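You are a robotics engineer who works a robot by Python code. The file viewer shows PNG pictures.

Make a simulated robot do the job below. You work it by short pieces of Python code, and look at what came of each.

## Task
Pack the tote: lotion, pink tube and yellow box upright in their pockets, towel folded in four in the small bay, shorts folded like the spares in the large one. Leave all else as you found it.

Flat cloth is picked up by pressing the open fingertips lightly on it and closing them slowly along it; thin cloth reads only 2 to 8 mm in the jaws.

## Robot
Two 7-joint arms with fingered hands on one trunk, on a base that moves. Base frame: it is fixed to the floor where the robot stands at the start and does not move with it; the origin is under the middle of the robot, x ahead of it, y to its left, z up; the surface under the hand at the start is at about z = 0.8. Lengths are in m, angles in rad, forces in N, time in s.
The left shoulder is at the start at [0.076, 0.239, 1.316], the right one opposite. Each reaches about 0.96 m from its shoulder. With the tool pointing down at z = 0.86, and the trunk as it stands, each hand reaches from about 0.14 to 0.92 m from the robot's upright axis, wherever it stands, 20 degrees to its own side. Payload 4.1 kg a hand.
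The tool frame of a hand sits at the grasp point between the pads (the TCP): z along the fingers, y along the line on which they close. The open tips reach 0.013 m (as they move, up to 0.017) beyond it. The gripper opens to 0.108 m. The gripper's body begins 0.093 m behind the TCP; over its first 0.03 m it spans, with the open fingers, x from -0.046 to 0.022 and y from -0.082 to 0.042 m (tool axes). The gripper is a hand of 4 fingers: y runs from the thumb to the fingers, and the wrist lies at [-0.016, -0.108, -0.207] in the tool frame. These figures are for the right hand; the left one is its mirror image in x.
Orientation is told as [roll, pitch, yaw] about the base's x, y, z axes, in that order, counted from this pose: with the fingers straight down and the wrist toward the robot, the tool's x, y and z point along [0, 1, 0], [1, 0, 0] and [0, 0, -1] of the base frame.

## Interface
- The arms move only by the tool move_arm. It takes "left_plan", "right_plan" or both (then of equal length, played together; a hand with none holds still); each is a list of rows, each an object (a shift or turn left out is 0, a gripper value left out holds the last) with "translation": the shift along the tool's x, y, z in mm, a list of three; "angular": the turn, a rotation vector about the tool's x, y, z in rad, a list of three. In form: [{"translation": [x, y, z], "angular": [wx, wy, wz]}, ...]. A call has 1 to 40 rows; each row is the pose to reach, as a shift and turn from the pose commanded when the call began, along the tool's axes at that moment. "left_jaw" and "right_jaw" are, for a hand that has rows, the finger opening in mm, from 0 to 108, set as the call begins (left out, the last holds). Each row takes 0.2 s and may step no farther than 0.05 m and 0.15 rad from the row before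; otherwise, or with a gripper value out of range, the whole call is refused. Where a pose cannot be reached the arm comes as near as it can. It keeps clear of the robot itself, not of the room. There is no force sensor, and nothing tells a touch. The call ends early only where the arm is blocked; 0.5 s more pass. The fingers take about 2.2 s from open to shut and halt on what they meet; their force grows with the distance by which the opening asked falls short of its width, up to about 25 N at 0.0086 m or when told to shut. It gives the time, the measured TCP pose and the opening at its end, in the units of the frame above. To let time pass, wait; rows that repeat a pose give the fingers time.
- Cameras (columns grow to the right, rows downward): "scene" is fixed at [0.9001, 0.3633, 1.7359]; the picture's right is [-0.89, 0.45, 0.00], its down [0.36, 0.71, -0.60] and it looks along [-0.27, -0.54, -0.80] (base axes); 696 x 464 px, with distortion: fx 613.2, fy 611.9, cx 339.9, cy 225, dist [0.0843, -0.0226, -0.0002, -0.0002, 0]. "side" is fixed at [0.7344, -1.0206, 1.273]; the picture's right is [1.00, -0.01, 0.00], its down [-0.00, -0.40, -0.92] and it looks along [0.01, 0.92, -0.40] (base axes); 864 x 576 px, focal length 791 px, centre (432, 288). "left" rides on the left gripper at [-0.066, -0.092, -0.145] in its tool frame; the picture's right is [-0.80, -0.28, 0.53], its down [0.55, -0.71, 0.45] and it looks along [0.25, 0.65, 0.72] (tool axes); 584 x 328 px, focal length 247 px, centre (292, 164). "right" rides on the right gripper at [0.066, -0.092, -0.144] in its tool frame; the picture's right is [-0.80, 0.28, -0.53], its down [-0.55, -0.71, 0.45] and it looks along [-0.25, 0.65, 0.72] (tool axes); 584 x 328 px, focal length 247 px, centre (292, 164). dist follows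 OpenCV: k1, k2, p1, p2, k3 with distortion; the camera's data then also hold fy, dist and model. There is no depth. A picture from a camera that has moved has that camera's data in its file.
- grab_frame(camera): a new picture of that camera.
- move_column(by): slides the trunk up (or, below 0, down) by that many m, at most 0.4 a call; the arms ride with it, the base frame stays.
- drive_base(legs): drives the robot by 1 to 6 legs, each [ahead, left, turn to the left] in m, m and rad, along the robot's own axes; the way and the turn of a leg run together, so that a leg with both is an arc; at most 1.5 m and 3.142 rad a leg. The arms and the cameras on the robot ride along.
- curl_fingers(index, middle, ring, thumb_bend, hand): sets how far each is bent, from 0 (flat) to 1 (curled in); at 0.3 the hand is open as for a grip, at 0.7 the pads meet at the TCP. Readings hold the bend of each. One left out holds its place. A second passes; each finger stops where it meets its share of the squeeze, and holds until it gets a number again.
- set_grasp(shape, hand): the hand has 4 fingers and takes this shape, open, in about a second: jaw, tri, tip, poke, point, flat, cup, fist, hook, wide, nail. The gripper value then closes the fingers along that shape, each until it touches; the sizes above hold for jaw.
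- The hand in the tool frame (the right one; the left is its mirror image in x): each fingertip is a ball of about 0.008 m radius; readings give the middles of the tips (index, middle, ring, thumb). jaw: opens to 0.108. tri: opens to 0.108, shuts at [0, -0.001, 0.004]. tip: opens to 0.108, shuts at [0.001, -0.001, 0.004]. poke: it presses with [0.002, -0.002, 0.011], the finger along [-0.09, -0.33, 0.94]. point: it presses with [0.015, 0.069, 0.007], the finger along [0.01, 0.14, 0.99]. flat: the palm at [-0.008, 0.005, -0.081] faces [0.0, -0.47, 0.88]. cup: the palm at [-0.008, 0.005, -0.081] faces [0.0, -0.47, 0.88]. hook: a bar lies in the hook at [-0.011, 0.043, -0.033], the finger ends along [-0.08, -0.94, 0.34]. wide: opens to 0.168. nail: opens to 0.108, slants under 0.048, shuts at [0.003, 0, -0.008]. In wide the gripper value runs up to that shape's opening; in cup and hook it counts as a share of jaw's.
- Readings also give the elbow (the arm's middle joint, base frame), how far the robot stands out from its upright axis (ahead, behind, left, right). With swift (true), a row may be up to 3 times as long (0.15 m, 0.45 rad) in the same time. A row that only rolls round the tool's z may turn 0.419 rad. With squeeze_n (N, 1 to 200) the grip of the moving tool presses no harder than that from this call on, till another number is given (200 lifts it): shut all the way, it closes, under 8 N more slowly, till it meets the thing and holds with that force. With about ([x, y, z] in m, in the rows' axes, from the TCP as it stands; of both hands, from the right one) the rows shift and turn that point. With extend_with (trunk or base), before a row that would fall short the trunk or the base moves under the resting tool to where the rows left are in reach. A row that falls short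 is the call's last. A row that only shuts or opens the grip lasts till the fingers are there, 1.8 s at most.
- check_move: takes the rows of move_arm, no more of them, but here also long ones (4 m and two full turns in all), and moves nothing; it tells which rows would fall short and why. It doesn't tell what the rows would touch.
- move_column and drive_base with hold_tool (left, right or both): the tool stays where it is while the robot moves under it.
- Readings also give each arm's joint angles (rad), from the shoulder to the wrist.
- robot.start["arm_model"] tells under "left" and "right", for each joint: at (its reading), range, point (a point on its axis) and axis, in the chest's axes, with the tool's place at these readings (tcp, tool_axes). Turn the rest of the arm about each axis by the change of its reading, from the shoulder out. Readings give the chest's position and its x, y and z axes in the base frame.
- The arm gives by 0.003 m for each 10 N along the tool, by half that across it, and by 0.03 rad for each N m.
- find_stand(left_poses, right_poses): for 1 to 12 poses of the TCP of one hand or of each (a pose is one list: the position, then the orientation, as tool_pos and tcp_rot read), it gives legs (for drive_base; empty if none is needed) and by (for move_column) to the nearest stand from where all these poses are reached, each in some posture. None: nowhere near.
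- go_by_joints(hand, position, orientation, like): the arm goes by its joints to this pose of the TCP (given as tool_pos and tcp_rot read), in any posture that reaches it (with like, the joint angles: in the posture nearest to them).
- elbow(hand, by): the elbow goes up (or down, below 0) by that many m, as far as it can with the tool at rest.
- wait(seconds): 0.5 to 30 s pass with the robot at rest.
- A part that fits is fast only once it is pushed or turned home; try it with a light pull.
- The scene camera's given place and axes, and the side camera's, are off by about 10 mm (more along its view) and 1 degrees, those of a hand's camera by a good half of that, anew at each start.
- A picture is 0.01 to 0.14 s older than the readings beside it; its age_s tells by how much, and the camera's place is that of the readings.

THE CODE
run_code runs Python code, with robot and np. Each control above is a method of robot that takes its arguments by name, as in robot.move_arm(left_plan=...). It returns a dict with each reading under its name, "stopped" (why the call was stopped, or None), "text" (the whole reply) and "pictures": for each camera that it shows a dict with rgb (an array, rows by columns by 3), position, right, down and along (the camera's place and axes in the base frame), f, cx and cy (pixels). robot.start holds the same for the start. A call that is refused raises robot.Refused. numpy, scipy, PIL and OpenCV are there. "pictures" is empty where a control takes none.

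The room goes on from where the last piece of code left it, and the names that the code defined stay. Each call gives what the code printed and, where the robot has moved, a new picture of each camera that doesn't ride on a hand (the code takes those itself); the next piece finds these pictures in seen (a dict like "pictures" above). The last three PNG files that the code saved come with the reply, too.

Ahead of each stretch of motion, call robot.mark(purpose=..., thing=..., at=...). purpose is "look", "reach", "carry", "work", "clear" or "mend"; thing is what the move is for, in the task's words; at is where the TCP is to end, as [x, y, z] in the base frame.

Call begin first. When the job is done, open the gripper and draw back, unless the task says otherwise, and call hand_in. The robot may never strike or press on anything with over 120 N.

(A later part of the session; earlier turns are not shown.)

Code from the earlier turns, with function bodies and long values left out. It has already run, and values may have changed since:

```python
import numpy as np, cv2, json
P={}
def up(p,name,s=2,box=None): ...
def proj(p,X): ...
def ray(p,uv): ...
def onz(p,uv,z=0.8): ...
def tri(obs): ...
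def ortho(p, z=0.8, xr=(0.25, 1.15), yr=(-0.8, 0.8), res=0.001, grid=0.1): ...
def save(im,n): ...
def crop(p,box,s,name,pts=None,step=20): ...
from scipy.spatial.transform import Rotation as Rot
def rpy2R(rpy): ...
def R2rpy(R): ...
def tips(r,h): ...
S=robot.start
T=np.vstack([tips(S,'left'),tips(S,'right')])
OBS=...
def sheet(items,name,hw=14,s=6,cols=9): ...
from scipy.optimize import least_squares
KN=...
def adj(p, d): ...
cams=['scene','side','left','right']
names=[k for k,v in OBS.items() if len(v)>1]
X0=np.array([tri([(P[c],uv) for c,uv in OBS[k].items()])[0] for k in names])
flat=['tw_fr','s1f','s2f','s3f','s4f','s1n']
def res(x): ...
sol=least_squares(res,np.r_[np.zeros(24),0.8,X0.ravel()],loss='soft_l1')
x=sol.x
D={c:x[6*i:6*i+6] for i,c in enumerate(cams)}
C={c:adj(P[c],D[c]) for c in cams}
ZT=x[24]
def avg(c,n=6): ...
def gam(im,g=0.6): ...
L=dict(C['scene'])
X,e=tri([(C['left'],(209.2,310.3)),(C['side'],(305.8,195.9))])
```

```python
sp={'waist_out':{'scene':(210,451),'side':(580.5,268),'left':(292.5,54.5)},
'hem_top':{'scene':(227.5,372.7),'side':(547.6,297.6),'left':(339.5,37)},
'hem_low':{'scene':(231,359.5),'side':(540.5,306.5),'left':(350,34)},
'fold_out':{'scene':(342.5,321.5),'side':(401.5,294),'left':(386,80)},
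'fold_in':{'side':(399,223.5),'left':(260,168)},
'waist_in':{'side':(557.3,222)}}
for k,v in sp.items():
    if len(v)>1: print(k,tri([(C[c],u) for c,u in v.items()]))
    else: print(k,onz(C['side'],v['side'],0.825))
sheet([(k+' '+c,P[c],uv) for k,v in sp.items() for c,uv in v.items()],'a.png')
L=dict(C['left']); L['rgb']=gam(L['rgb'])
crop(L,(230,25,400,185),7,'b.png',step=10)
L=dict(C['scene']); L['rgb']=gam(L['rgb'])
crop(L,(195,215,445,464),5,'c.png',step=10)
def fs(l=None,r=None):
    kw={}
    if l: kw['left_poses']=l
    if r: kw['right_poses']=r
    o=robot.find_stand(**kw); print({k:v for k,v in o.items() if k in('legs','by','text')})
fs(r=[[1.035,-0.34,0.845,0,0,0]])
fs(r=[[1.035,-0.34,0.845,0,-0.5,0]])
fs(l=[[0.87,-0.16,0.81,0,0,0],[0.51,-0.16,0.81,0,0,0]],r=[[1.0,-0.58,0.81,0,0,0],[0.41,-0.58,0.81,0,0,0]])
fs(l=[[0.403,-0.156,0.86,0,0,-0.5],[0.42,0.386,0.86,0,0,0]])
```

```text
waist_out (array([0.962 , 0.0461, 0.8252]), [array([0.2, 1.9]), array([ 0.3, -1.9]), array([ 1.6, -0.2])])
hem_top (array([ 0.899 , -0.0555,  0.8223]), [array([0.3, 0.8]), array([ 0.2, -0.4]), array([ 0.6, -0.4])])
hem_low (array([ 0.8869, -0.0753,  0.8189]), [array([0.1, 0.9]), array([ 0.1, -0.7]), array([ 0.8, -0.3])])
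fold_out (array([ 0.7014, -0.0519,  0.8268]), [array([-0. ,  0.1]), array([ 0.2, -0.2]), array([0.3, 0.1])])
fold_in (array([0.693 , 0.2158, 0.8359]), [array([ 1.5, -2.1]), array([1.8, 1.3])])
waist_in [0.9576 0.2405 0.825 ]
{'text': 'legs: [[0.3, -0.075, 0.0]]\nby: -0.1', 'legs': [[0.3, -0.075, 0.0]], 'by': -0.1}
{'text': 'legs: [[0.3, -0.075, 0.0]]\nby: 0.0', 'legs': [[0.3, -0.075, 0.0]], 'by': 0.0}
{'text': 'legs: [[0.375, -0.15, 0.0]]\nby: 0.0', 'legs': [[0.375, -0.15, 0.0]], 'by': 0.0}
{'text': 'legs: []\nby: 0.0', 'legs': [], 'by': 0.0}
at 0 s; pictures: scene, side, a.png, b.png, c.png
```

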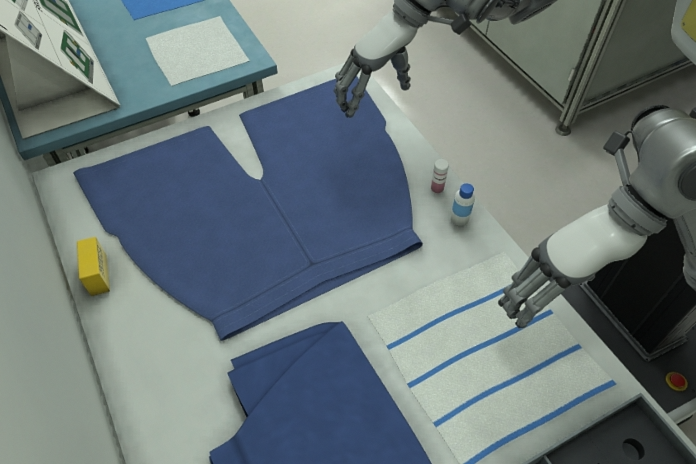

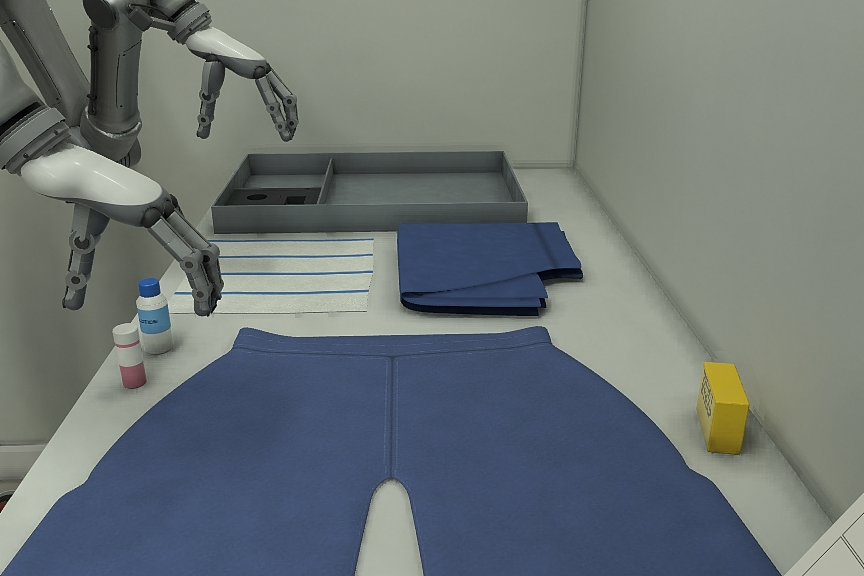

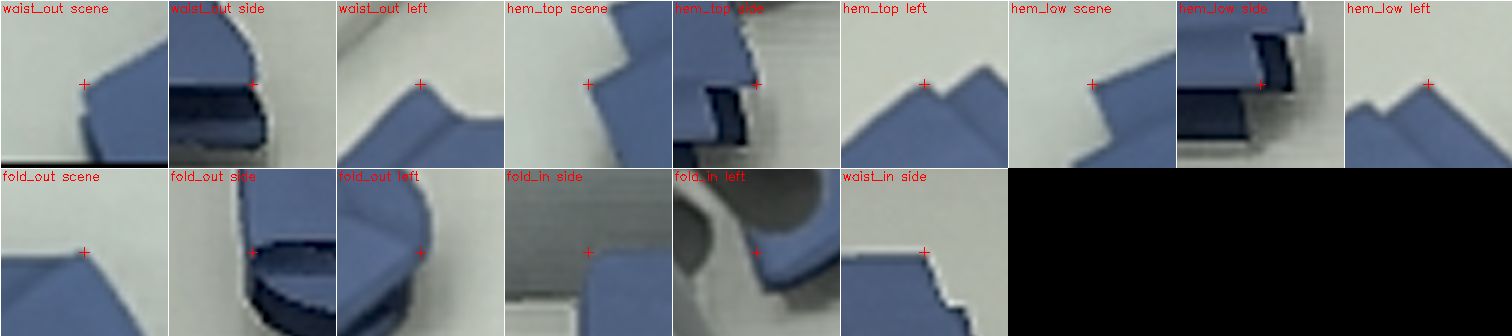

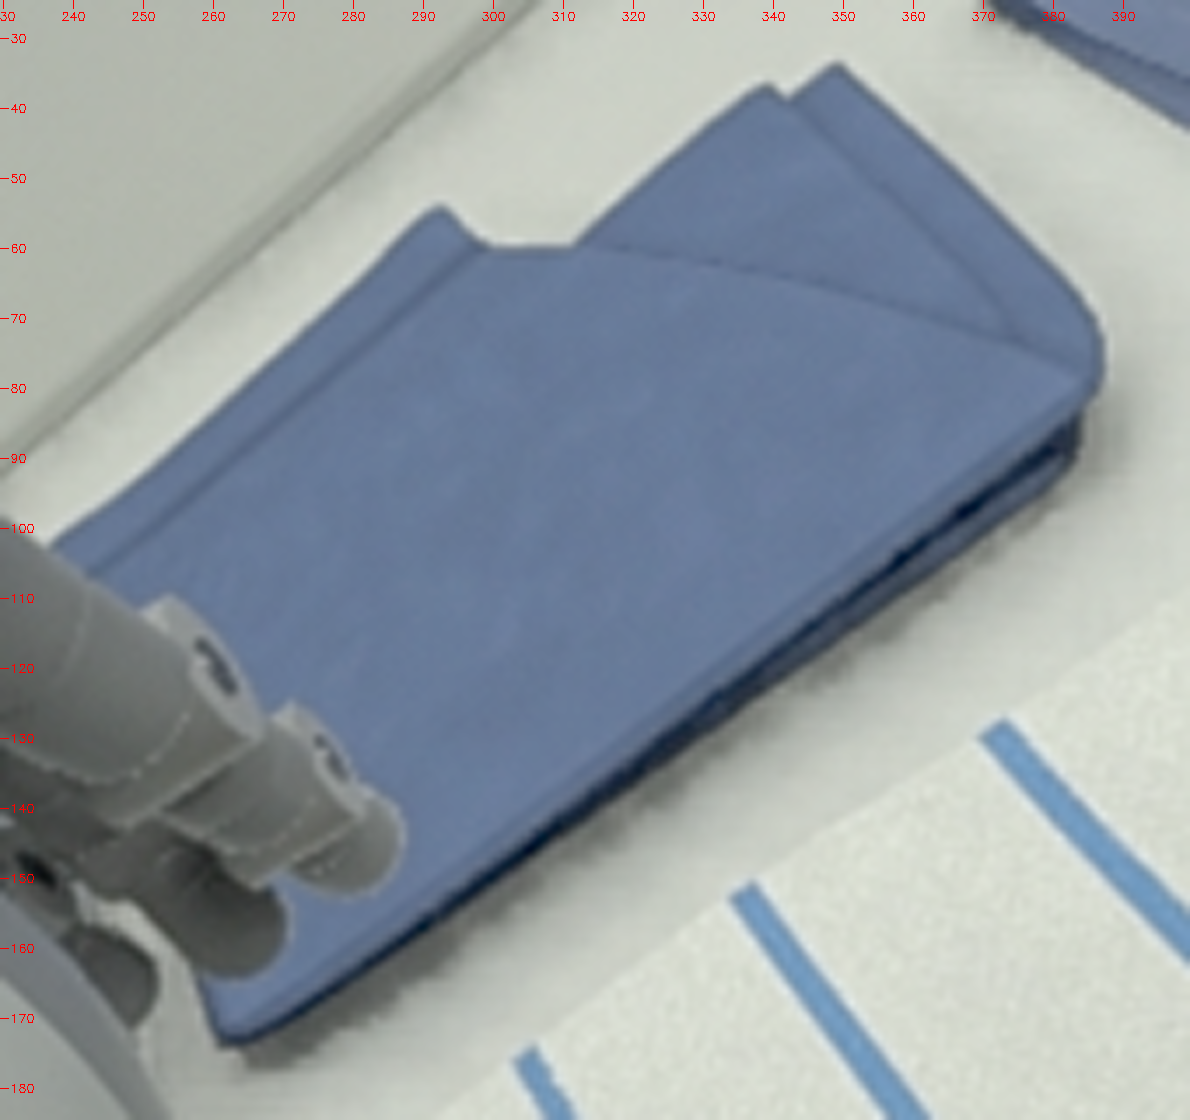

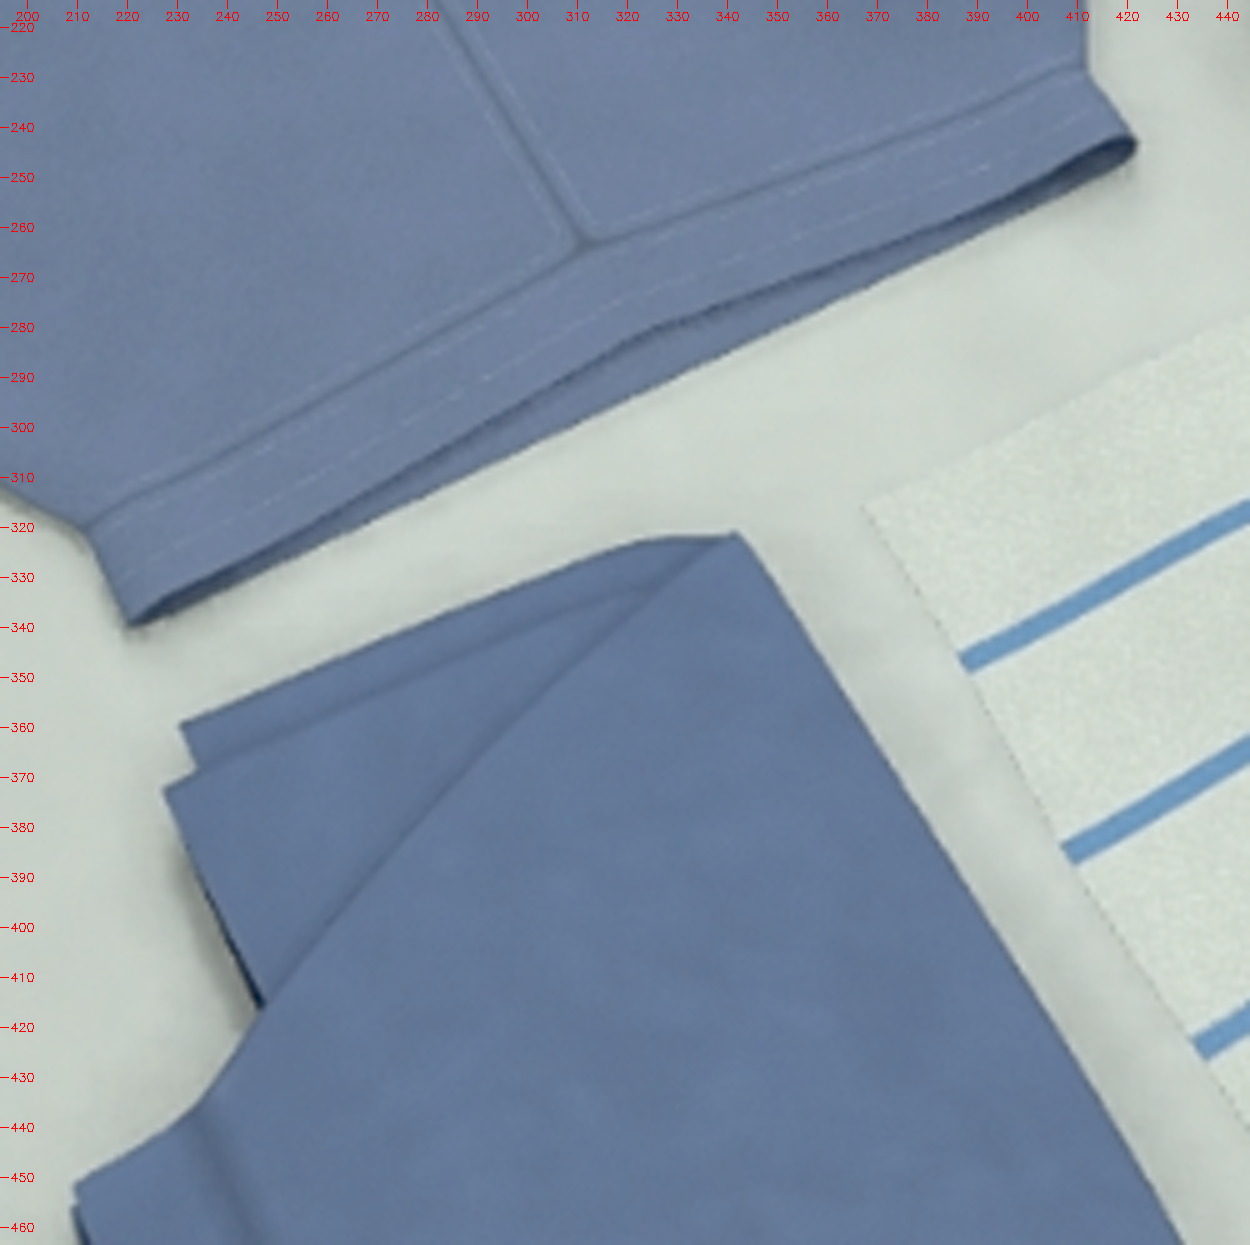

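```python
from scipy.spatial.transform import Slerp
AM=S['arm_model']
def fk(h,q,chest=np.zeros(3),pts=False):
    m=AM[h]; R=np.eye(3); t=np.zeros(3); out=[]
    for i in range(7):
        a=np.array(m['axis'][i]);a/=np.linalg.norm(a); p=np.array(m['point'][i])
        out.append(R@p+t+chest)
        Ri=Rot.from_rotvec(a*(q[i]-m['at'][i])).as_matrix()
        t=t+R@(p-Ri@p); R=R@Ri
    A=np.array(m['tool_axes']).T
    o=(R@np.array(m['tcp'])+t+chest, R@A)
    return o+(np.array(out),) if pts else o
def ik(h,pos,R,chest,q0=None,w=0.002,margin=0.03):
    m=AM[h]; q0=np.array(m['at'] if q0 is None else q0); rg=np.array(m['range'])
    lo,hi=rg[:,0]+margin,rg[:,1]-margin
    def f(q):
        p,A=fk(h,q,chest); return np.r_[p-pos,0.2*Rot.from_matrix(A@R.T).as_rotvec(),w*(q-q0)]
    s=least_squares(f,np.clip(q0,lo+1e-3,hi-1e-3),bounds=(lo,hi)); 
    return s.x,np.linalg.norm(s.fun[:6])
print(fk('left',S['left_joint angles'],np.array(S['chest position']))[0],S['left_tool_pos'])
for cz in (1.314,1.2,1.1):
  for pitch,yaw in ((0,0),(-0.3,0),(-0.6,0),(0,0.8),(0,1.57)):
    q=None; best=None
    for xx in np.arange(0.5,1.15,0.01):
        q,e=ik('right',np.array([xx,-0.24,0.81]),rpy2R([0,pitch,yaw]),np.array([0,0,cz]),q)
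        if e<0.002: best=xx
        elif best: break
    print(cz,pitch,yaw,best)
print(rpy2R([0,-0.5,0]))
```

```text
[0.4718 0.1118 1.0111] [0.4748, 0.1095, 1.0083]
1.314 0 0 0.8500000000000003
1.314 -0.3 0 0.8800000000000003
1.314 -0.6 0 0.8900000000000003
1.314 0 0.8 0.8000000000000003
1.314 0 1.57 0.7200000000000002
1.2 0 0 0.8900000000000003
1.2 -0.3 0 0.9300000000000004
1.2 -0.6 0 0.9500000000000004
1.2 0 0.8 0.8400000000000003
1.2 0 1.57 0.7600000000000002
1.1 0 0 0.9100000000000004
1.1 -0.3 0 0.9600000000000004
1.1 -0.6 0 0.9800000000000004
1.1 0 0.8 0.8600000000000003
1.1 0 1.57 0.7800000000000002
[[ 0.      0.8776  0.4794]
 [ 1.      0.      0.    ]
 [ 0.      0.4794 -0.8776]]
at 0 s; pictures: none, as the robot has not moved
```

```python
print('cab foot',onz(C['scene'],(563,131),0.0),'rail',onz(C['scene'],(565,112),0.1),onz(C['scene'],(470,27),0.1),onz(C['scene'],(694,62),0.1))
for z in (0.2,0.3,0.4): print(z,'estop',onz(C['scene'],(676,382),z),'col',onz(C['scene'],(648,359),z),onz(C['scene'],(582,285),z),'base edge',onz(C['scene'],(667,414),z))
print('estop side', ray(C['side'],(2,498)))
cmd={h:(np.array(S[h+'_tool_pos']),rpy2R([0,0,0])) for h in('left','right')}
last=S
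def pose(r,h): return np.array(r[h+'_tool_pos']),rpy2R(r[h+'_tcp_rot'])
def W(x,y,z,roll=0,pitch=0,yaw=0): return (np.array([x,y,z],float),rpy2R([roll,pitch,yaw]))
def WY(p,yaw=0,pitch=0,roll=0): return (np.array(p,float),rpy2R([roll,pitch,yaw]))
def dense(start,wps,rad=0.06):
    pts=[start]+list(wps); Ps=np.array([p[0] for p in pts]); Rs=Rot.from_matrix([p[1] for p in pts])
    n=len(pts); sl=Slerp(np.arange(n),Rs)
    V=np.c_[Ps,np.arange(n)]; out=[V[0]]
    def seg(a,b):
        for t in np.linspace(0,1,30)[1:]: out.append(a+(b-a)*t)
    cur=V[0]
    for i in range(1,n-1):
        l0=np.linalg.norm(Ps[i]-Ps[i-1]); l1=np.linalg.norm(Ps[i+1]-Ps[i])
        r=rad[i-1] if isinstance(rad,(list,tuple)) else rad
        a=V[i]+(V[i-1]-V[i])*min(0.5 if i>1 else 0.8,r/max(l0,1e-6)); b=V[i]+(V[i+1]-V[i])*min(0.5 if i<n-2 else 0.8,r/max(l1,1e-6))
        seg(cur,a)
        for t in np.linspace(0,1,30)[1:]: out.append((1-t)**2*a+2*t*(1-t)*V[i]+t*t*b)
        cur=b
    seg(cur,V[-1]); out=np.array(out)
    return out[:,:3],sl(np.clip(out[:,3],0,n-1))
def ease(N,a=0.25,b=0.3):
    t=np.linspace(0,1,400); v=np.minimum(1,np.minimum(0.25+0.75*t/a,0.15+0.85*(1-t)/b)); s=np.cumsum(v); s=(s-s[0])/(s[-1]-s[0])
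    return np.interp(np.arange(1,N+1)/N,t,s)
def sample(plans,v=0.042,w=0.13,N=None,rad=0.06):
    dd={}
    for h,wps in plans.items():
        Pp,Rr=dense(cmd[h],wps,rad)
        ds=np.maximum(np.linalg.norm(np.diff(Pp,axis=0),axis=1)/v,(Rr[1:]*Rr[:-1].inv()).magnitude()/w)+1e-9
        dd[h]=(Pp,Rr,np.r_[0,np.cumsum(ds)])
    if N is None: N=int(max(2,np.ceil(max(d[2][-1] for d in dd.values())*1.3)))
    out={}
    for h,(Pp,Rr,s) in dd.items():
        ss=np.clip(ease(N)*s[-1],0,s[-1]); sl=Slerp(s,Rr)
        out[h]=[(np.array([np.interp(u,s,Pp[:,k]) for k in range(3)]),sl(u).as_matrix()) for u in ss]
    return out
def torows(h,poses):
    p0,A=cmd[h]
    return [{'translation':[float(a) for a in (A.T@(p-p0))*1000],'angular':[float(a) for a in Rot.from_matrix(A.T@R).as_rotvec()]} for p,R in poses]
def report(r,hs=('left','right')):
    print('t',r['t'],'stopped',r['stopped'],'base',r['robot x, y, heading'],'chest',r['chest position'])
    for h in hs:
        p,R=pose(r,h); print(h,p,r[h+'_tcp_rot'],'err mm',np.round((p-cmd[h][0])*1000,1),'rot err',np.round(Rot.from_matrix(R@cmd[h][1].T).as_rotvec(),3),'w',r[h+'_gripper_width'],'elbow',r[h+'_elbow'],'q',r[h+'_joint angles'])
def play(ps,jaw={},check=False,**kw):
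    global last
    a={h+'_plan':torows(h,p) for h,p in ps.items()}
    if check:
        r=robot.check_move(**a); print(len(next(iter(ps.values()))),'rows:',r['text']); return r
    for h,j in jaw.items(): a[h+'_jaw']=j
    r=robot.move_arm(**a,**kw); last=r
    for h,p in ps.items(): cmd[h]=p[-1]
    report(r,tuple(ps))
    extra=[l for l in r['text'].split('\n') if l.split(':')[0] not in r]
    if extra: print(extra)
    return r
def go(plans,jaw={},check=False,v=0.042,w=0.13,N=None,rad=0.06,**kw):
    return play(sample(plans,v,w,N,rad),jaw,check,**kw)
def grab(c):
    r=robot.grab_frame(camera=c); p=r['pictures'][c]; q=adj(p,D[c]); q['raw']=p; q['cam']=c; return q
LOT=np.array([0.403,-0.1556]); TUB=np.array([0.4007,-0.24])
pl={'left':[WY([LOT[0],LOT[1],0.985],-0.6),WY([LOT[0],LOT[1],0.925],-0.6)],'right':[W(0.25,-0.46,1.0,yaw=-0.35)]}
go(pl,check=True)
```

```text
cab foot [-0.6129 -0.7823  0.    ] rail [-0.5937 -0.7912  0.1   ] [-0.5683 -1.3844  0.1   ] [-1.1986 -0.7819  0.1   ]
0.2 estop [-0.117   0.1873  0.2   ] col [-0.1001  0.1103  0.2   ] [-0.0975 -0.1394  0.2   ] base edge [-0.0372  0.2388  0.2   ]
0.3 estop [-0.0503  0.199   0.3   ] col [-0.0345  0.127   0.3   ] [-0.032  -0.1064  0.3   ] base edge [0.0243 0.2471 0.3   ]
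0.4 estop [0.0164 0.2106 0.4   ] col [0.0311 0.1437 0.4   ] [ 0.0334 -0.0734  0.4   ] base edge [0.0857 0.2554 0.4   ]
estop side (array([ 0.7328, -1.0249,  1.2727]), array([-0.4583,  0.692 , -0.5577]))
11 rows: right hand would fall short: row 6, 7, 8, 9, 10, 11 (row 6: joint 3, 4 at its end (1 is at the shoulder); short by 0.016 m and 0.017 rad; another posture of the arm reaches the last pose; with extend_with the robot looks for a place from which the rows are in reach)
left fingertips at the last pose, as now bent (base frame): [[0.447, -0.195, 0.922], [0.458, -0.18, 0.922], [0.468, -0.165, 0.926], [0.355, -0.113, 0.925]]
right fingertips at the last pose, as now bent (base frame): [[0.31, -0.471, 0.996], [0.305, -0.489, 0.996], [0.298, -0.506, 1.0], [0.19, -0.444, 0.998]]
at 0 s; pictures: scene, side
```

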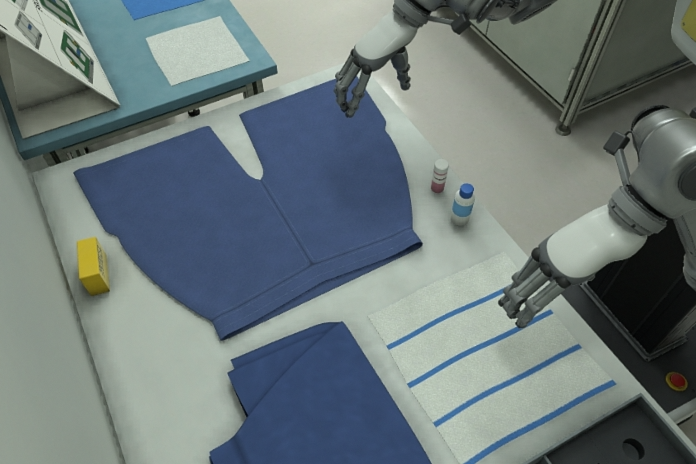

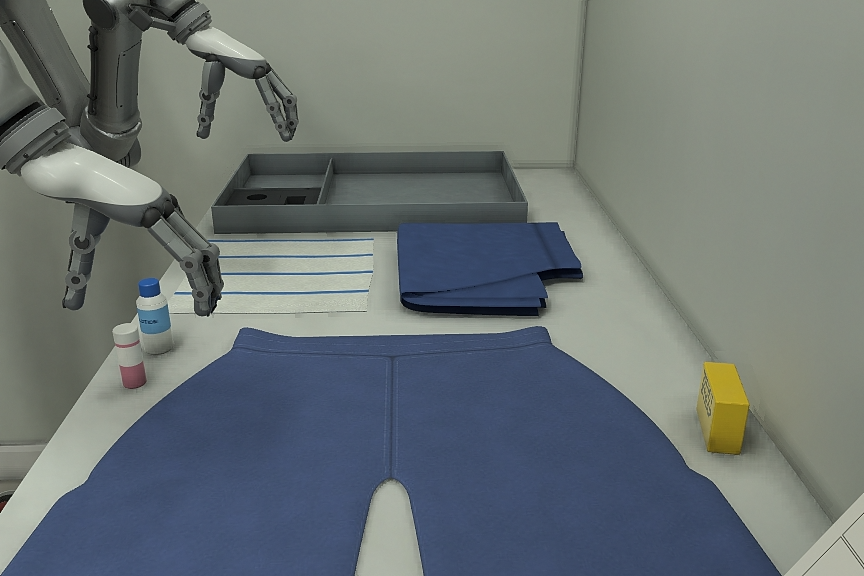

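```python
CAMT={}
for h in('left','right'):
    p,R=pose(S,h); c=C[h]
    CAMT[h]=dict(pos=R.T@(c['position']-p),right=R.T@c['right'],down=R.T@c['down'],along=R.T@c['along'])
def vcam(h,ps):
    p,R=ps; t=CAMT[h]
    return dict(position=p+R@t['pos'],right=R@t['right'],down=R@t['down'],along=R@t['along'],f=247.3,cx=292,cy=164)
tg=[[0.39,-0.61,0.6],[0.39,-0.61,0.2],[0.39,-0.61,0.0],[0.45,-0.3,0.2],[0.45,0,0.2]]
for wp in [W(0.28,-0.58,0.96,yaw=-0.6),W(0.27,-0.55,0.92,yaw=-0.5),W(0.25,-0.55,0.92,yaw=-0.3),W(0.25,-0.55,0.92,yaw=0.0),W(0.25,-0.6,0.95,yaw=-0.3)]:
    c=vcam('right',wp); print(wp[0],c['position'],np.round(proj(c,tg)).tolist())
    go({'right':[wp]},check=True)
```

```text
[ 0.28 -0.58  0.96] [ 0.2401 -0.476   1.102 ] [[196.0, 214.0], [163.0, 252.0], [155.0, 263.0], [27.0, 246.0], [-208.0, 268.0]]
10 rows: every row is in reach
right fingertips at the last pose, as now bent (base frame): [[0.335, -0.605, 0.956], [0.325, -0.621, 0.956], [0.315, -0.636, 0.96], [0.225, -0.549, 0.958]]
[ 0.27 -0.55  0.92] [ 0.2199 -0.4505  1.062 ] [[223.0, 205.0], [180.0, 247.0], [169.0, 258.0], [53.0, 227.0], [-155.0, 225.0]]
9 rows: every row is in reach
right fingertips at the last pose, as now bent (base frame): [[0.328, -0.569, 0.916], [0.319, -0.587, 0.916], [0.311, -0.602, 0.92], [0.213, -0.525, 0.918]]
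[ 0.25 -0.55  0.92] [ 0.1812 -0.4624  1.062 ] [[236.0, 203.0], [189.0, 245.0], [177.0, 256.0], [82.0, 204.0], [-78.0, 171.0]]
10 rows: every row is in reach
right fingertips at the last pose, as now bent (base frame): [[0.311, -0.557, 0.916], [0.306, -0.576, 0.916], [0.301, -0.593, 0.92], [0.189, -0.537, 0.918]]
[ 0.25 -0.55  0.92] [ 0.1583 -0.4867  1.062 ] [[251.0, 218.0], [199.0, 254.0], [185.0, 264.0], [120.0, 190.0], [15.0, 133.0]]
10 rows: every row is in reach
right fingertips at the last pose, as now bent (base frame): [[0.311, -0.539, 0.916], [0.312, -0.558, 0.916], [0.312, -0.576, 0.92], [0.189, -0.555, 0.918]]
[ 0.25 -0.6   0.95] [ 0.1812 -0.5124  1.092 ] [[207.0, 202.0], [171.0, 244.0], [161.0, 256.0], [61.0, 203.0], [-103.0, 170.0]]
11 rows: every row is in reach
right fingertips at the last pose, as now bent (base frame): [[0.311, -0.607, 0.946], [0.306, -0.626, 0.946], [0.301, -0.643, 0.95], [0.189, -0.587, 0.948]]
at 0 s; pictures: scene, side
```

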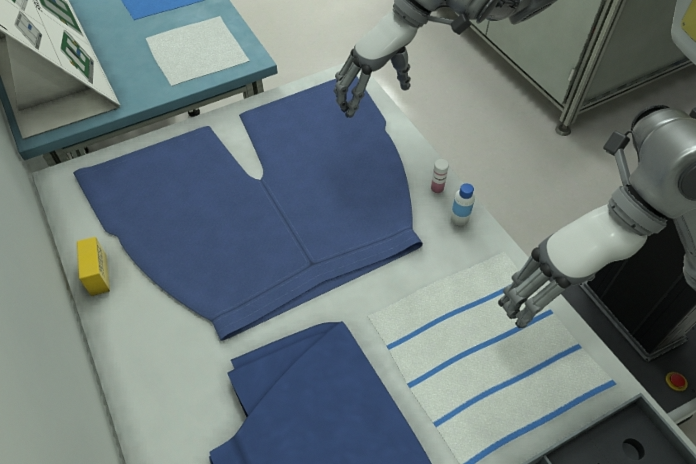

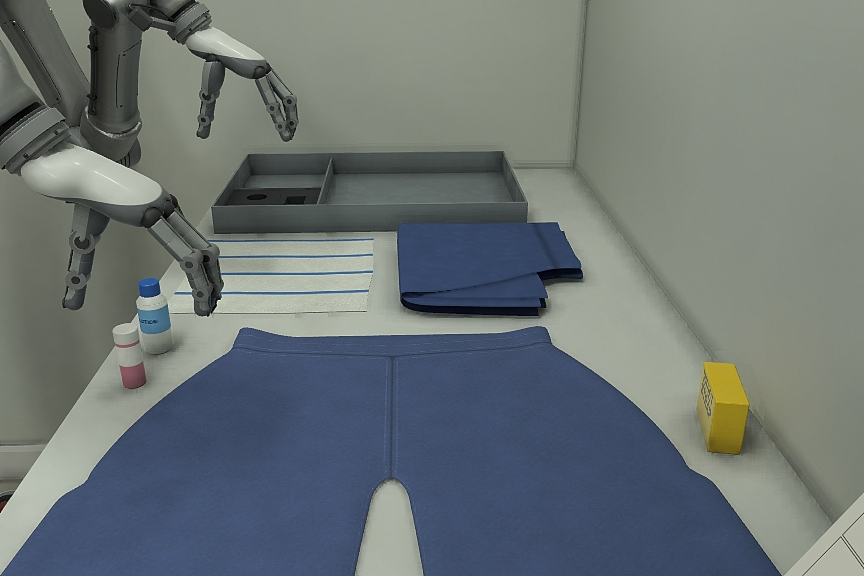

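```python
def chk(plans):
    # long rows through waypoints
    a={h+'_plan':torows(h,w) for h,w in plans.items()}
    r=robot.check_move(**a); print('\n'.join(l for l in r['text'].split('\n') if 'fingertips' not in l)); return r
PL=np.array([0.4217,0.386]); PT=np.array([0.4252,0.3079])
for y0,y1 in((-0.6,-0.6),(-0.6,0),(-0.3,-0.3),(-0.9,-0.5)):
    print(y0,y1)
    chk({'left':[WY([*LOT,0.97],y0),WY([*LOT,0.855],y0),WY([*LOT,0.92],y0),WY([0.45,0.1,0.93],(y0+y1)/2),WY([*PL,0.92],y1),WY([*PL,0.86],y1),WY([*PL,0.93],y1),WY([0.45,0.1,0.95],(y0+y1)/2),WY([*TUB,0.92],y0),WY([*TUB,0.855],y0),WY([*TUB,0.92],y0),WY([0.45,0.1,0.93],(y0+y1)/2),WY([*PT,0.92],y1),WY([*PT,0.86],y1)]})
```

```text
-0.6 -0.6
every row is in reach
-0.6 0
every row is in reach
-0.3 -0.3
every row is in reach
-0.9 -0.5
every row is in reach
at 0 s; pictures: scene, side
```

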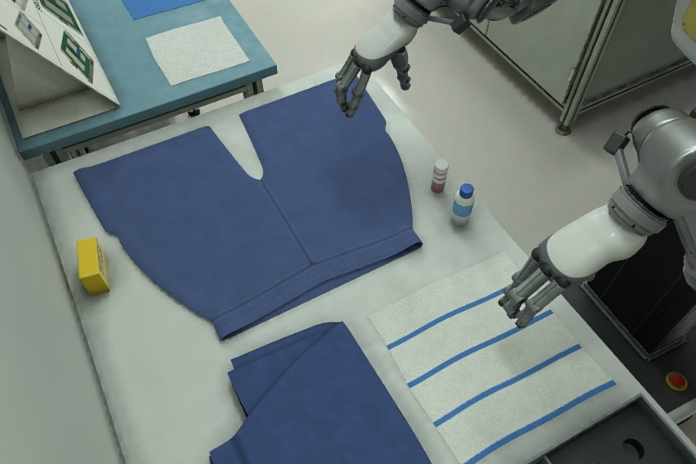

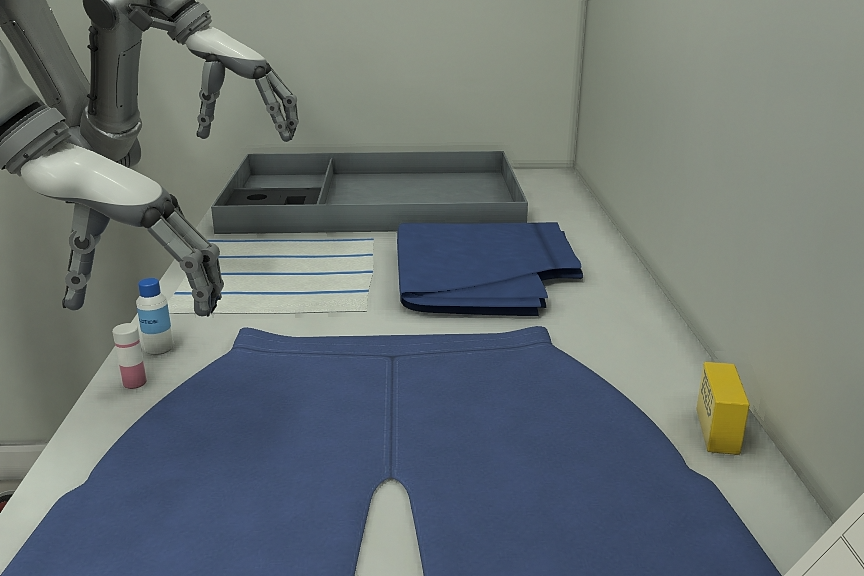

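```python
YW=-0.5
robot.mark(purpose='reach',thing='lotion',at=[float(LOT[0]),float(LOT[1]),0.853])
go({'left':[WY([LOT[0],LOT[1],0.975],YW),WY([LOT[0],LOT[1],0.915],YW)],'right':[W(0.25,-0.55,0.92,yaw=-0.2)]},jaw={'left':62})
V1={c:grab(c) for c in cams}; R1=last
up(V1['left'],'a.png',2); save(cv2.resize(gam(V1['right']['rgb'],0.7),None,fx=2,fy=2,interpolation=cv2.INTER_CUBIC),'b.png')
print(last['left_fingertips'])
```

```text
t 3.2 stopped None base [0.0031, 0.0004, 0.002] chest [0.0004, -0.0019, 1.3137]
left [ 0.401  -0.1538  0.9175] [-0.002, 0.004, -0.505] err mm [-2.   1.8  2.5] rot err [ 0.     0.004 -0.005] w 0.0624 elbow [0.2414, 0.2072, 0.9704] q [0.449, 0.028, -1.241, 1.99, -0.082, -1.669, 0.915]
right [ 0.248  -0.5479  0.9217] [0.004, 0.001, -0.197] err mm [-2.   2.1  1.7] rot err [0.004 0.    0.003] w 0.1077 elbow [-0.1799, -0.4333, 1.0937] q [-0.791, 0.583, 0.487, 2.395, 0.745, -1.087, 0.155]
[[-0.0088, 0.0388, 0.005], [0.0102, 0.0393, 0.0038], [0.027, 0.0387, -0.0001], [0.0037, -0.0382, 0.0025]]
at 3 s; pictures: scene, side, a.png, b.png
```

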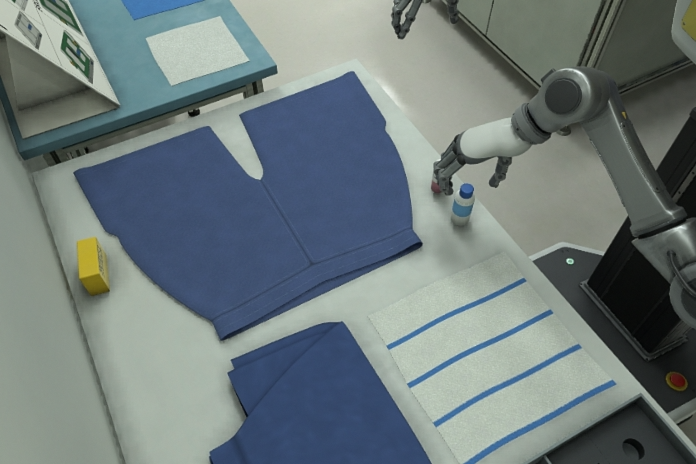

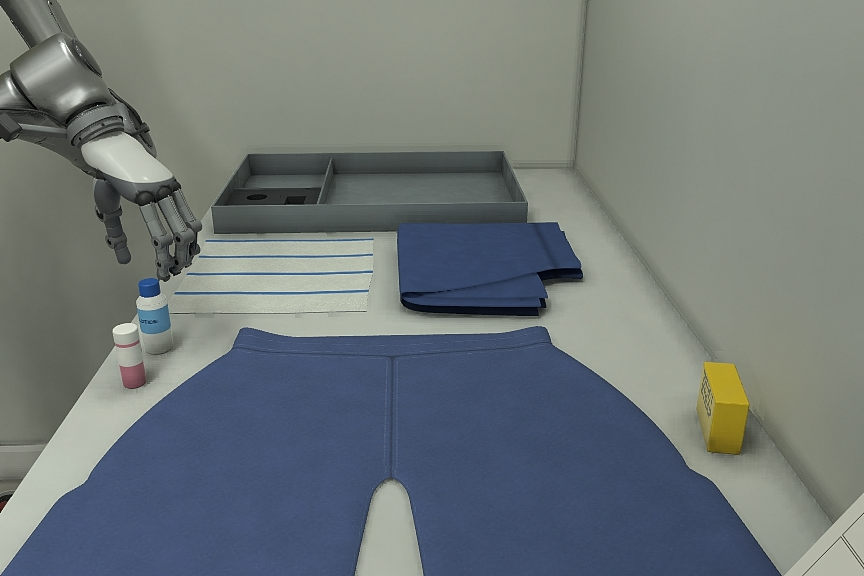

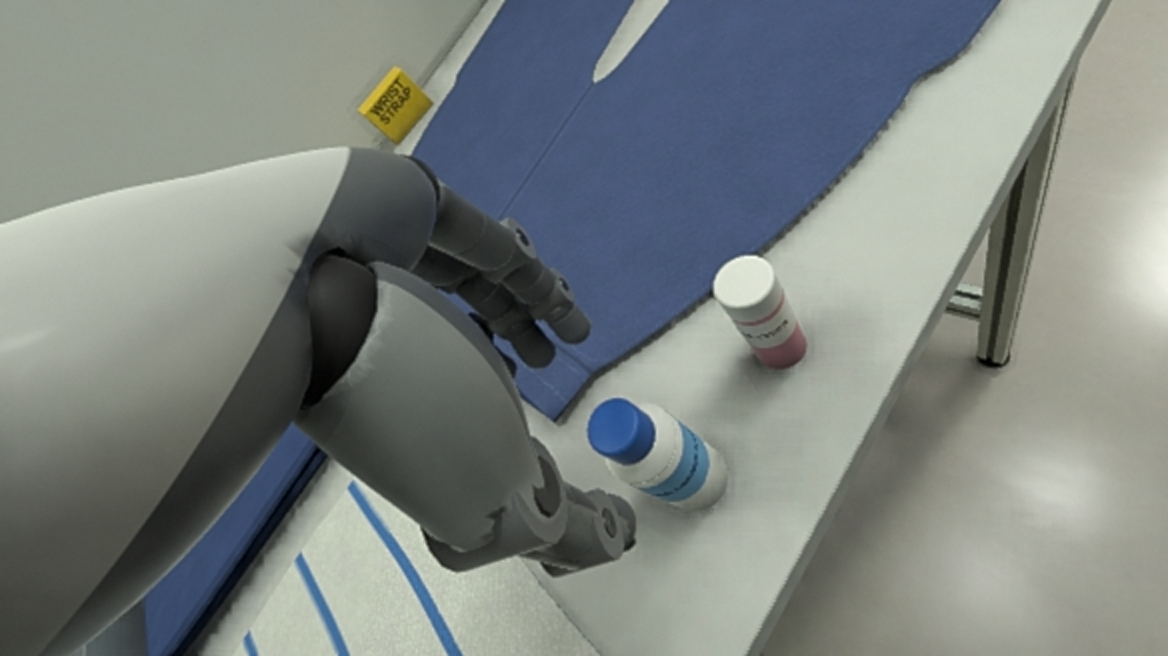

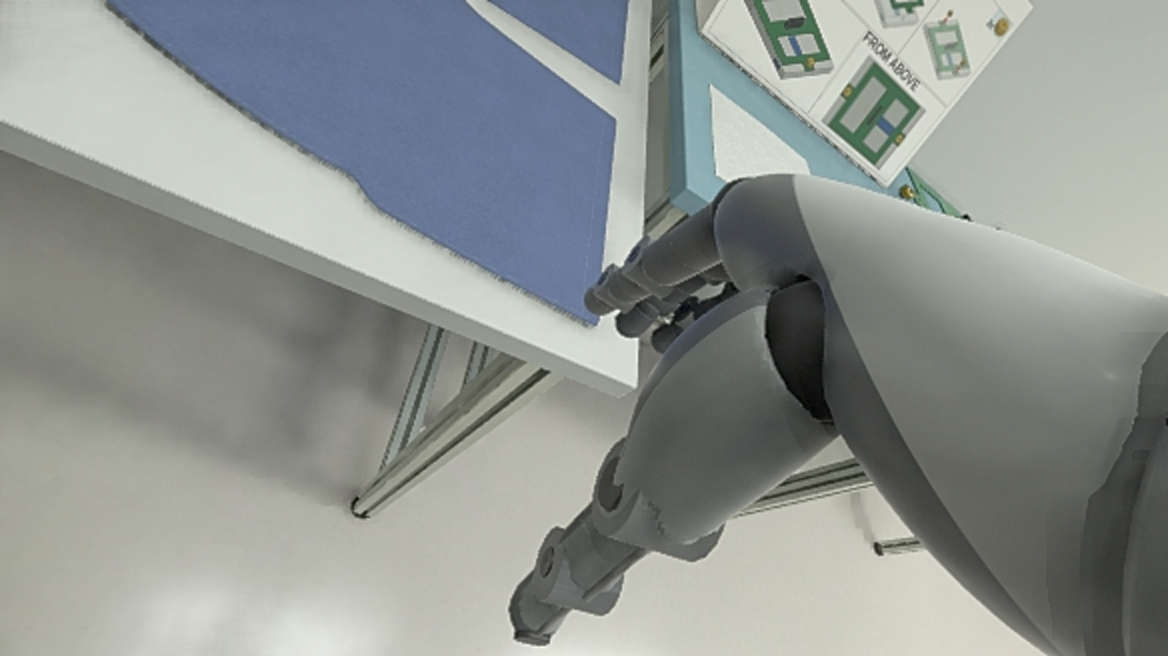

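```python
print('leg',tri([(V1['right'],(179.5,254.5)),(V1['left'],(496.5,181))]),onz(V1['right'],(179.5,254.5),0))
for h in('left','right'):
    for r,v in((S,P[h]),(R1,V1[h]['raw'])):
        p,R=pose(r,h); print(h,R.T@(v['position']-p),R.T@v['along'],R.T@v['right'])
print([ (k,np.round(proj(V1['left'],X)[0],1)) for k,X in zip(names,x[25:].reshape(-1,3))])
crop(V1['left'],(250,110,420,300),6,'a.png',np.vstack([proj(V1['left'],tips(R1,'left')),proj(V1['left'],x[25:].reshape(-1,3))]),step=10)
crop(V1['left'],(160,0,330,80),8,'b.png',proj(V1['left'],x[25:].reshape(-1,3)),step=10)
crop(V1['side'],(90,200,230,300),8,'c.png',proj(V1['side'],tips(R1,'left')),step=10)
```

```text
leg (array([ 0.4028, -0.5999,  0.0071]), [array([ 0.9, -1.1]), array([1.3, 1. ])]) [ 0.3997 -0.5991  0.    ]
left [-0.0655 -0.0915 -0.1446] [0.2478 0.6503 0.718 ] [-0.7981 -0.2831  0.5319]
left [-0.0675 -0.0905 -0.1422] [0.2503 0.6498 0.7177] [-0.8001 -0.2786  0.5314]
right [ 0.0657 -0.0913 -0.1447] [-0.2486  0.651   0.7172] [-0.7981  0.2819 -0.5325]
right [ 0.0658 -0.0912 -0.1441] [-0.2497  0.65    0.7178] [-0.7967  0.2835 -0.5339]
[('tw_fr', array([198.3, 207.4])), ('s1f', array([175.5, 240.6])), ('s2f', array([149.4, 276.2])), ('s3f', array([123.7, 315. ])), ('s4f', array([ 96.5, 355.7])), ('s1n', array([274.2, 406.2])), ('tote_nr', array([ 26.9, 764.9])), ('T', array([231.9, 135.1])), ('crotch', array([298.9,  41.2])), ('bx_t_nl', array([183.3,  56.3])), ('bx_t_fl', array([180.6,  54.2])), ('bx_t_nr', array([202.3,  34.2])), ('bx_t_fr', array([199. ,  32.3])), ('bx_b_nl', array([200.7,  71.7])), ('bx_b_nr', array([218.5,  51. ])), ('lot', array([304.1, 213.9])), ('tube', array([370.6, 140.4])), ('hole', array([ -8.1, 675.5]))]
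at 3 s; pictures: a.png, b.png, c.png
```

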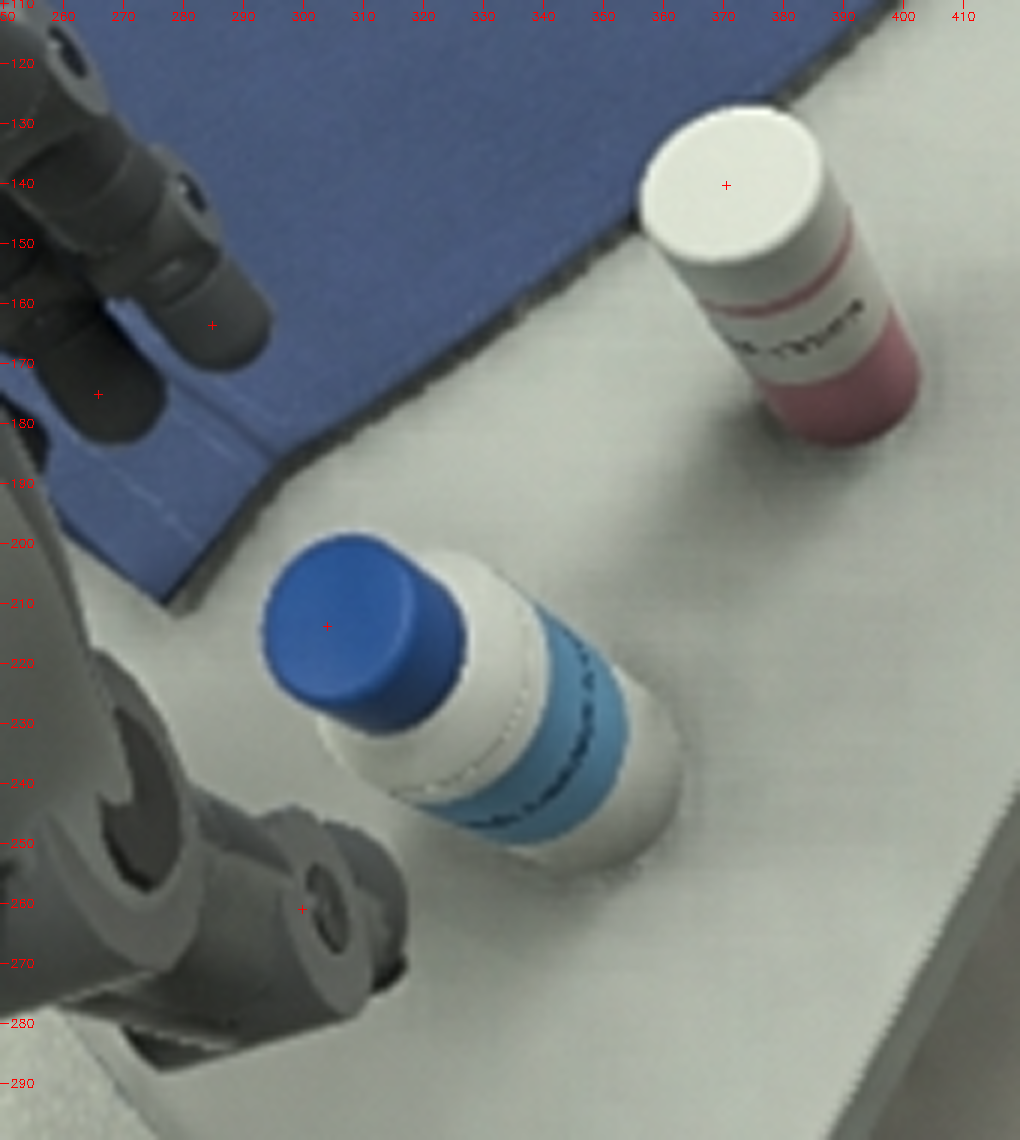

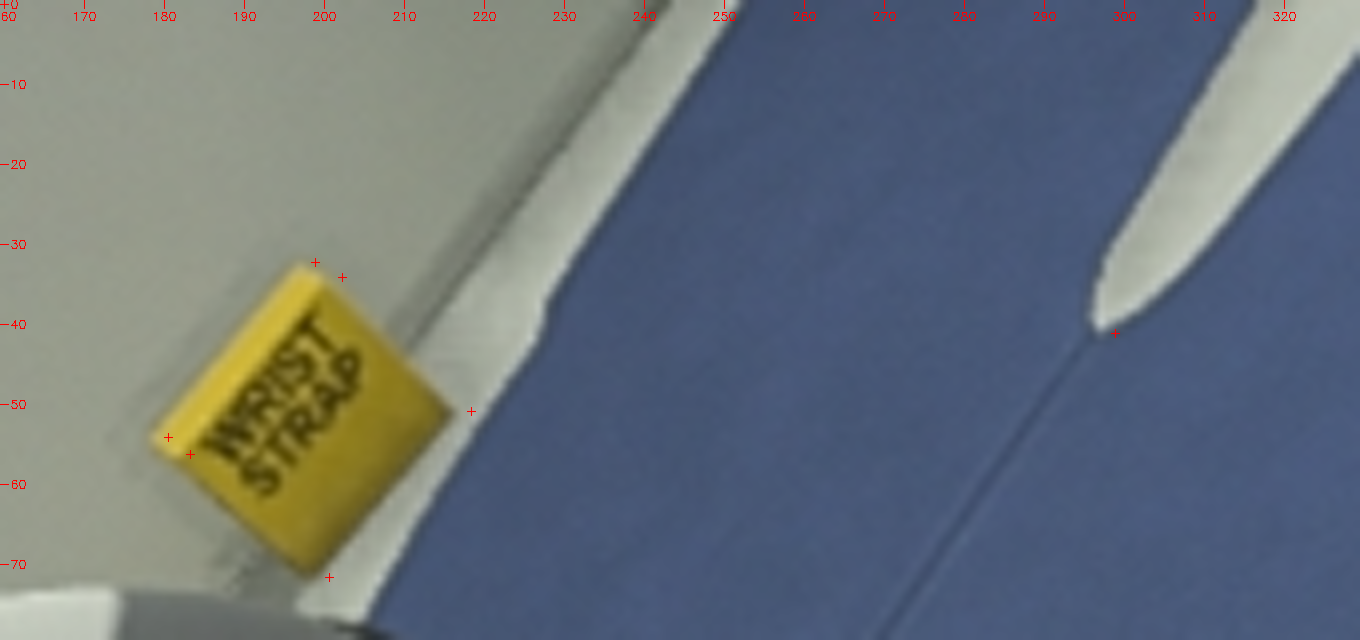

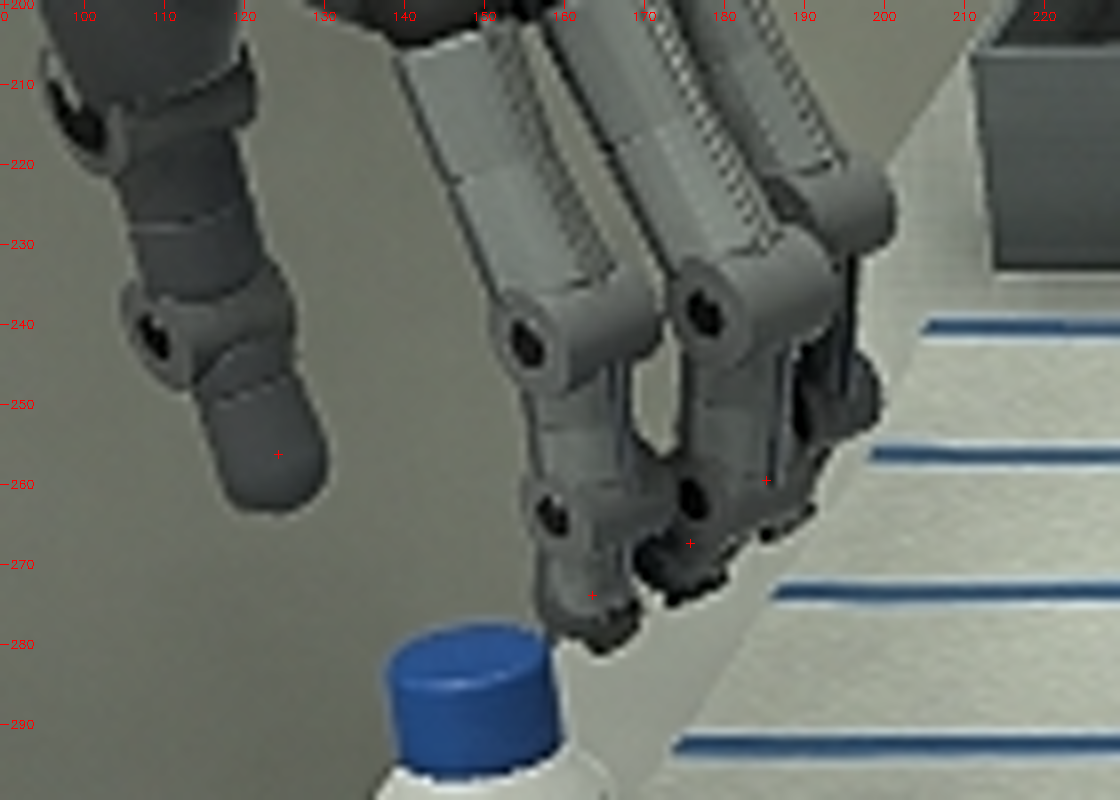

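```python
def rd():
    r=robot.grab_frame(camera='left'); return r
r=rd(); print(r.keys()); print(r['text']); print({k:v for k,v in r['pictures']['left'].items() if k!='rgb'}); print({k:v for k,v in V1['left']['raw'].items() if k!='rgb'})
```

```text
dict_keys(['stopped', 'text', 'taken', 'pictures'])
taken
{'position': array([ 0.2898, -0.1691,  1.0602]), 'right': array([-0.6333, -0.5653, -0.5287]), 'down': array([-0.3571,  0.8194, -0.4484]), 'along': array([ 0.6866, -0.0952, -0.7208]), 'f': 247.3, 'cx': 292.0, 'cy': 164.0, 'age_s': 0.048}
{'position': array([ 0.2898, -0.1691,  1.0602]), 'right': array([-0.6333, -0.5653, -0.5287]), 'down': array([-0.3571,  0.8194, -0.4484]), 'along': array([ 0.6866, -0.0952, -0.7208]), 'f': 247.3, 'cx': 292.0, 'cy': 164.0, 'age_s': 0.048}
at 3 s; pictures: none, as the robot has not moved
```

```python
NOM={}
for h in('left','right'):
    p,R=pose(S,h); v=S['pictures'].get(h,P[h]); v=P[h]
    A=np.stack([v['right'],v['down'],v['along']],1)
    NOM[h]=(R.T@(v['position']-p),R.T@A)
def toolfrom(q):
    h=q['cam']; v=q['raw']; A=np.stack([v['right'],v['down'],v['along']],1)
    R=A@NOM[h][1].T; U,_,Vt=np.linalg.svd(R); R=U@Vt
    return v['position']-R@NOM[h][0],R
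for h in('left','right'):
    p,R=toolfrom(V1[h]); print(h,p,R2rpy(R),p-cmd[h][0])
r=robot.check_move(left_plan=[{'translation':[0,0,0]}]); print(r.keys(), r['text'])
for c in('left','right'):
    if c in seen: print(c)
print(seen.keys())
```

```text
left [ 0.4009 -0.1557  0.9151] [-0.003  0.003 -0.5  ] [-0.0021 -0.0001  0.0001]
right [ 0.2479 -0.5481  0.9212] [ 0.0018  0.0027 -0.1961] [-0.0021  0.0019  0.0012]
dict_keys(['stopped', 'text', 'every row is in reach', 'left fingertips at the last pose, as now bent (base frame)', 'pictures']) every row is in reach
left fingertips at the last pose, as now bent (base frame): [[0.431, -0.18, 0.911], [0.44, -0.163, 0.912], [0.449, -0.149, 0.916], [0.37, -0.132, 0.913]]
dict_keys(['scene', 'side'])
at 3 s; pictures: scene, side
```

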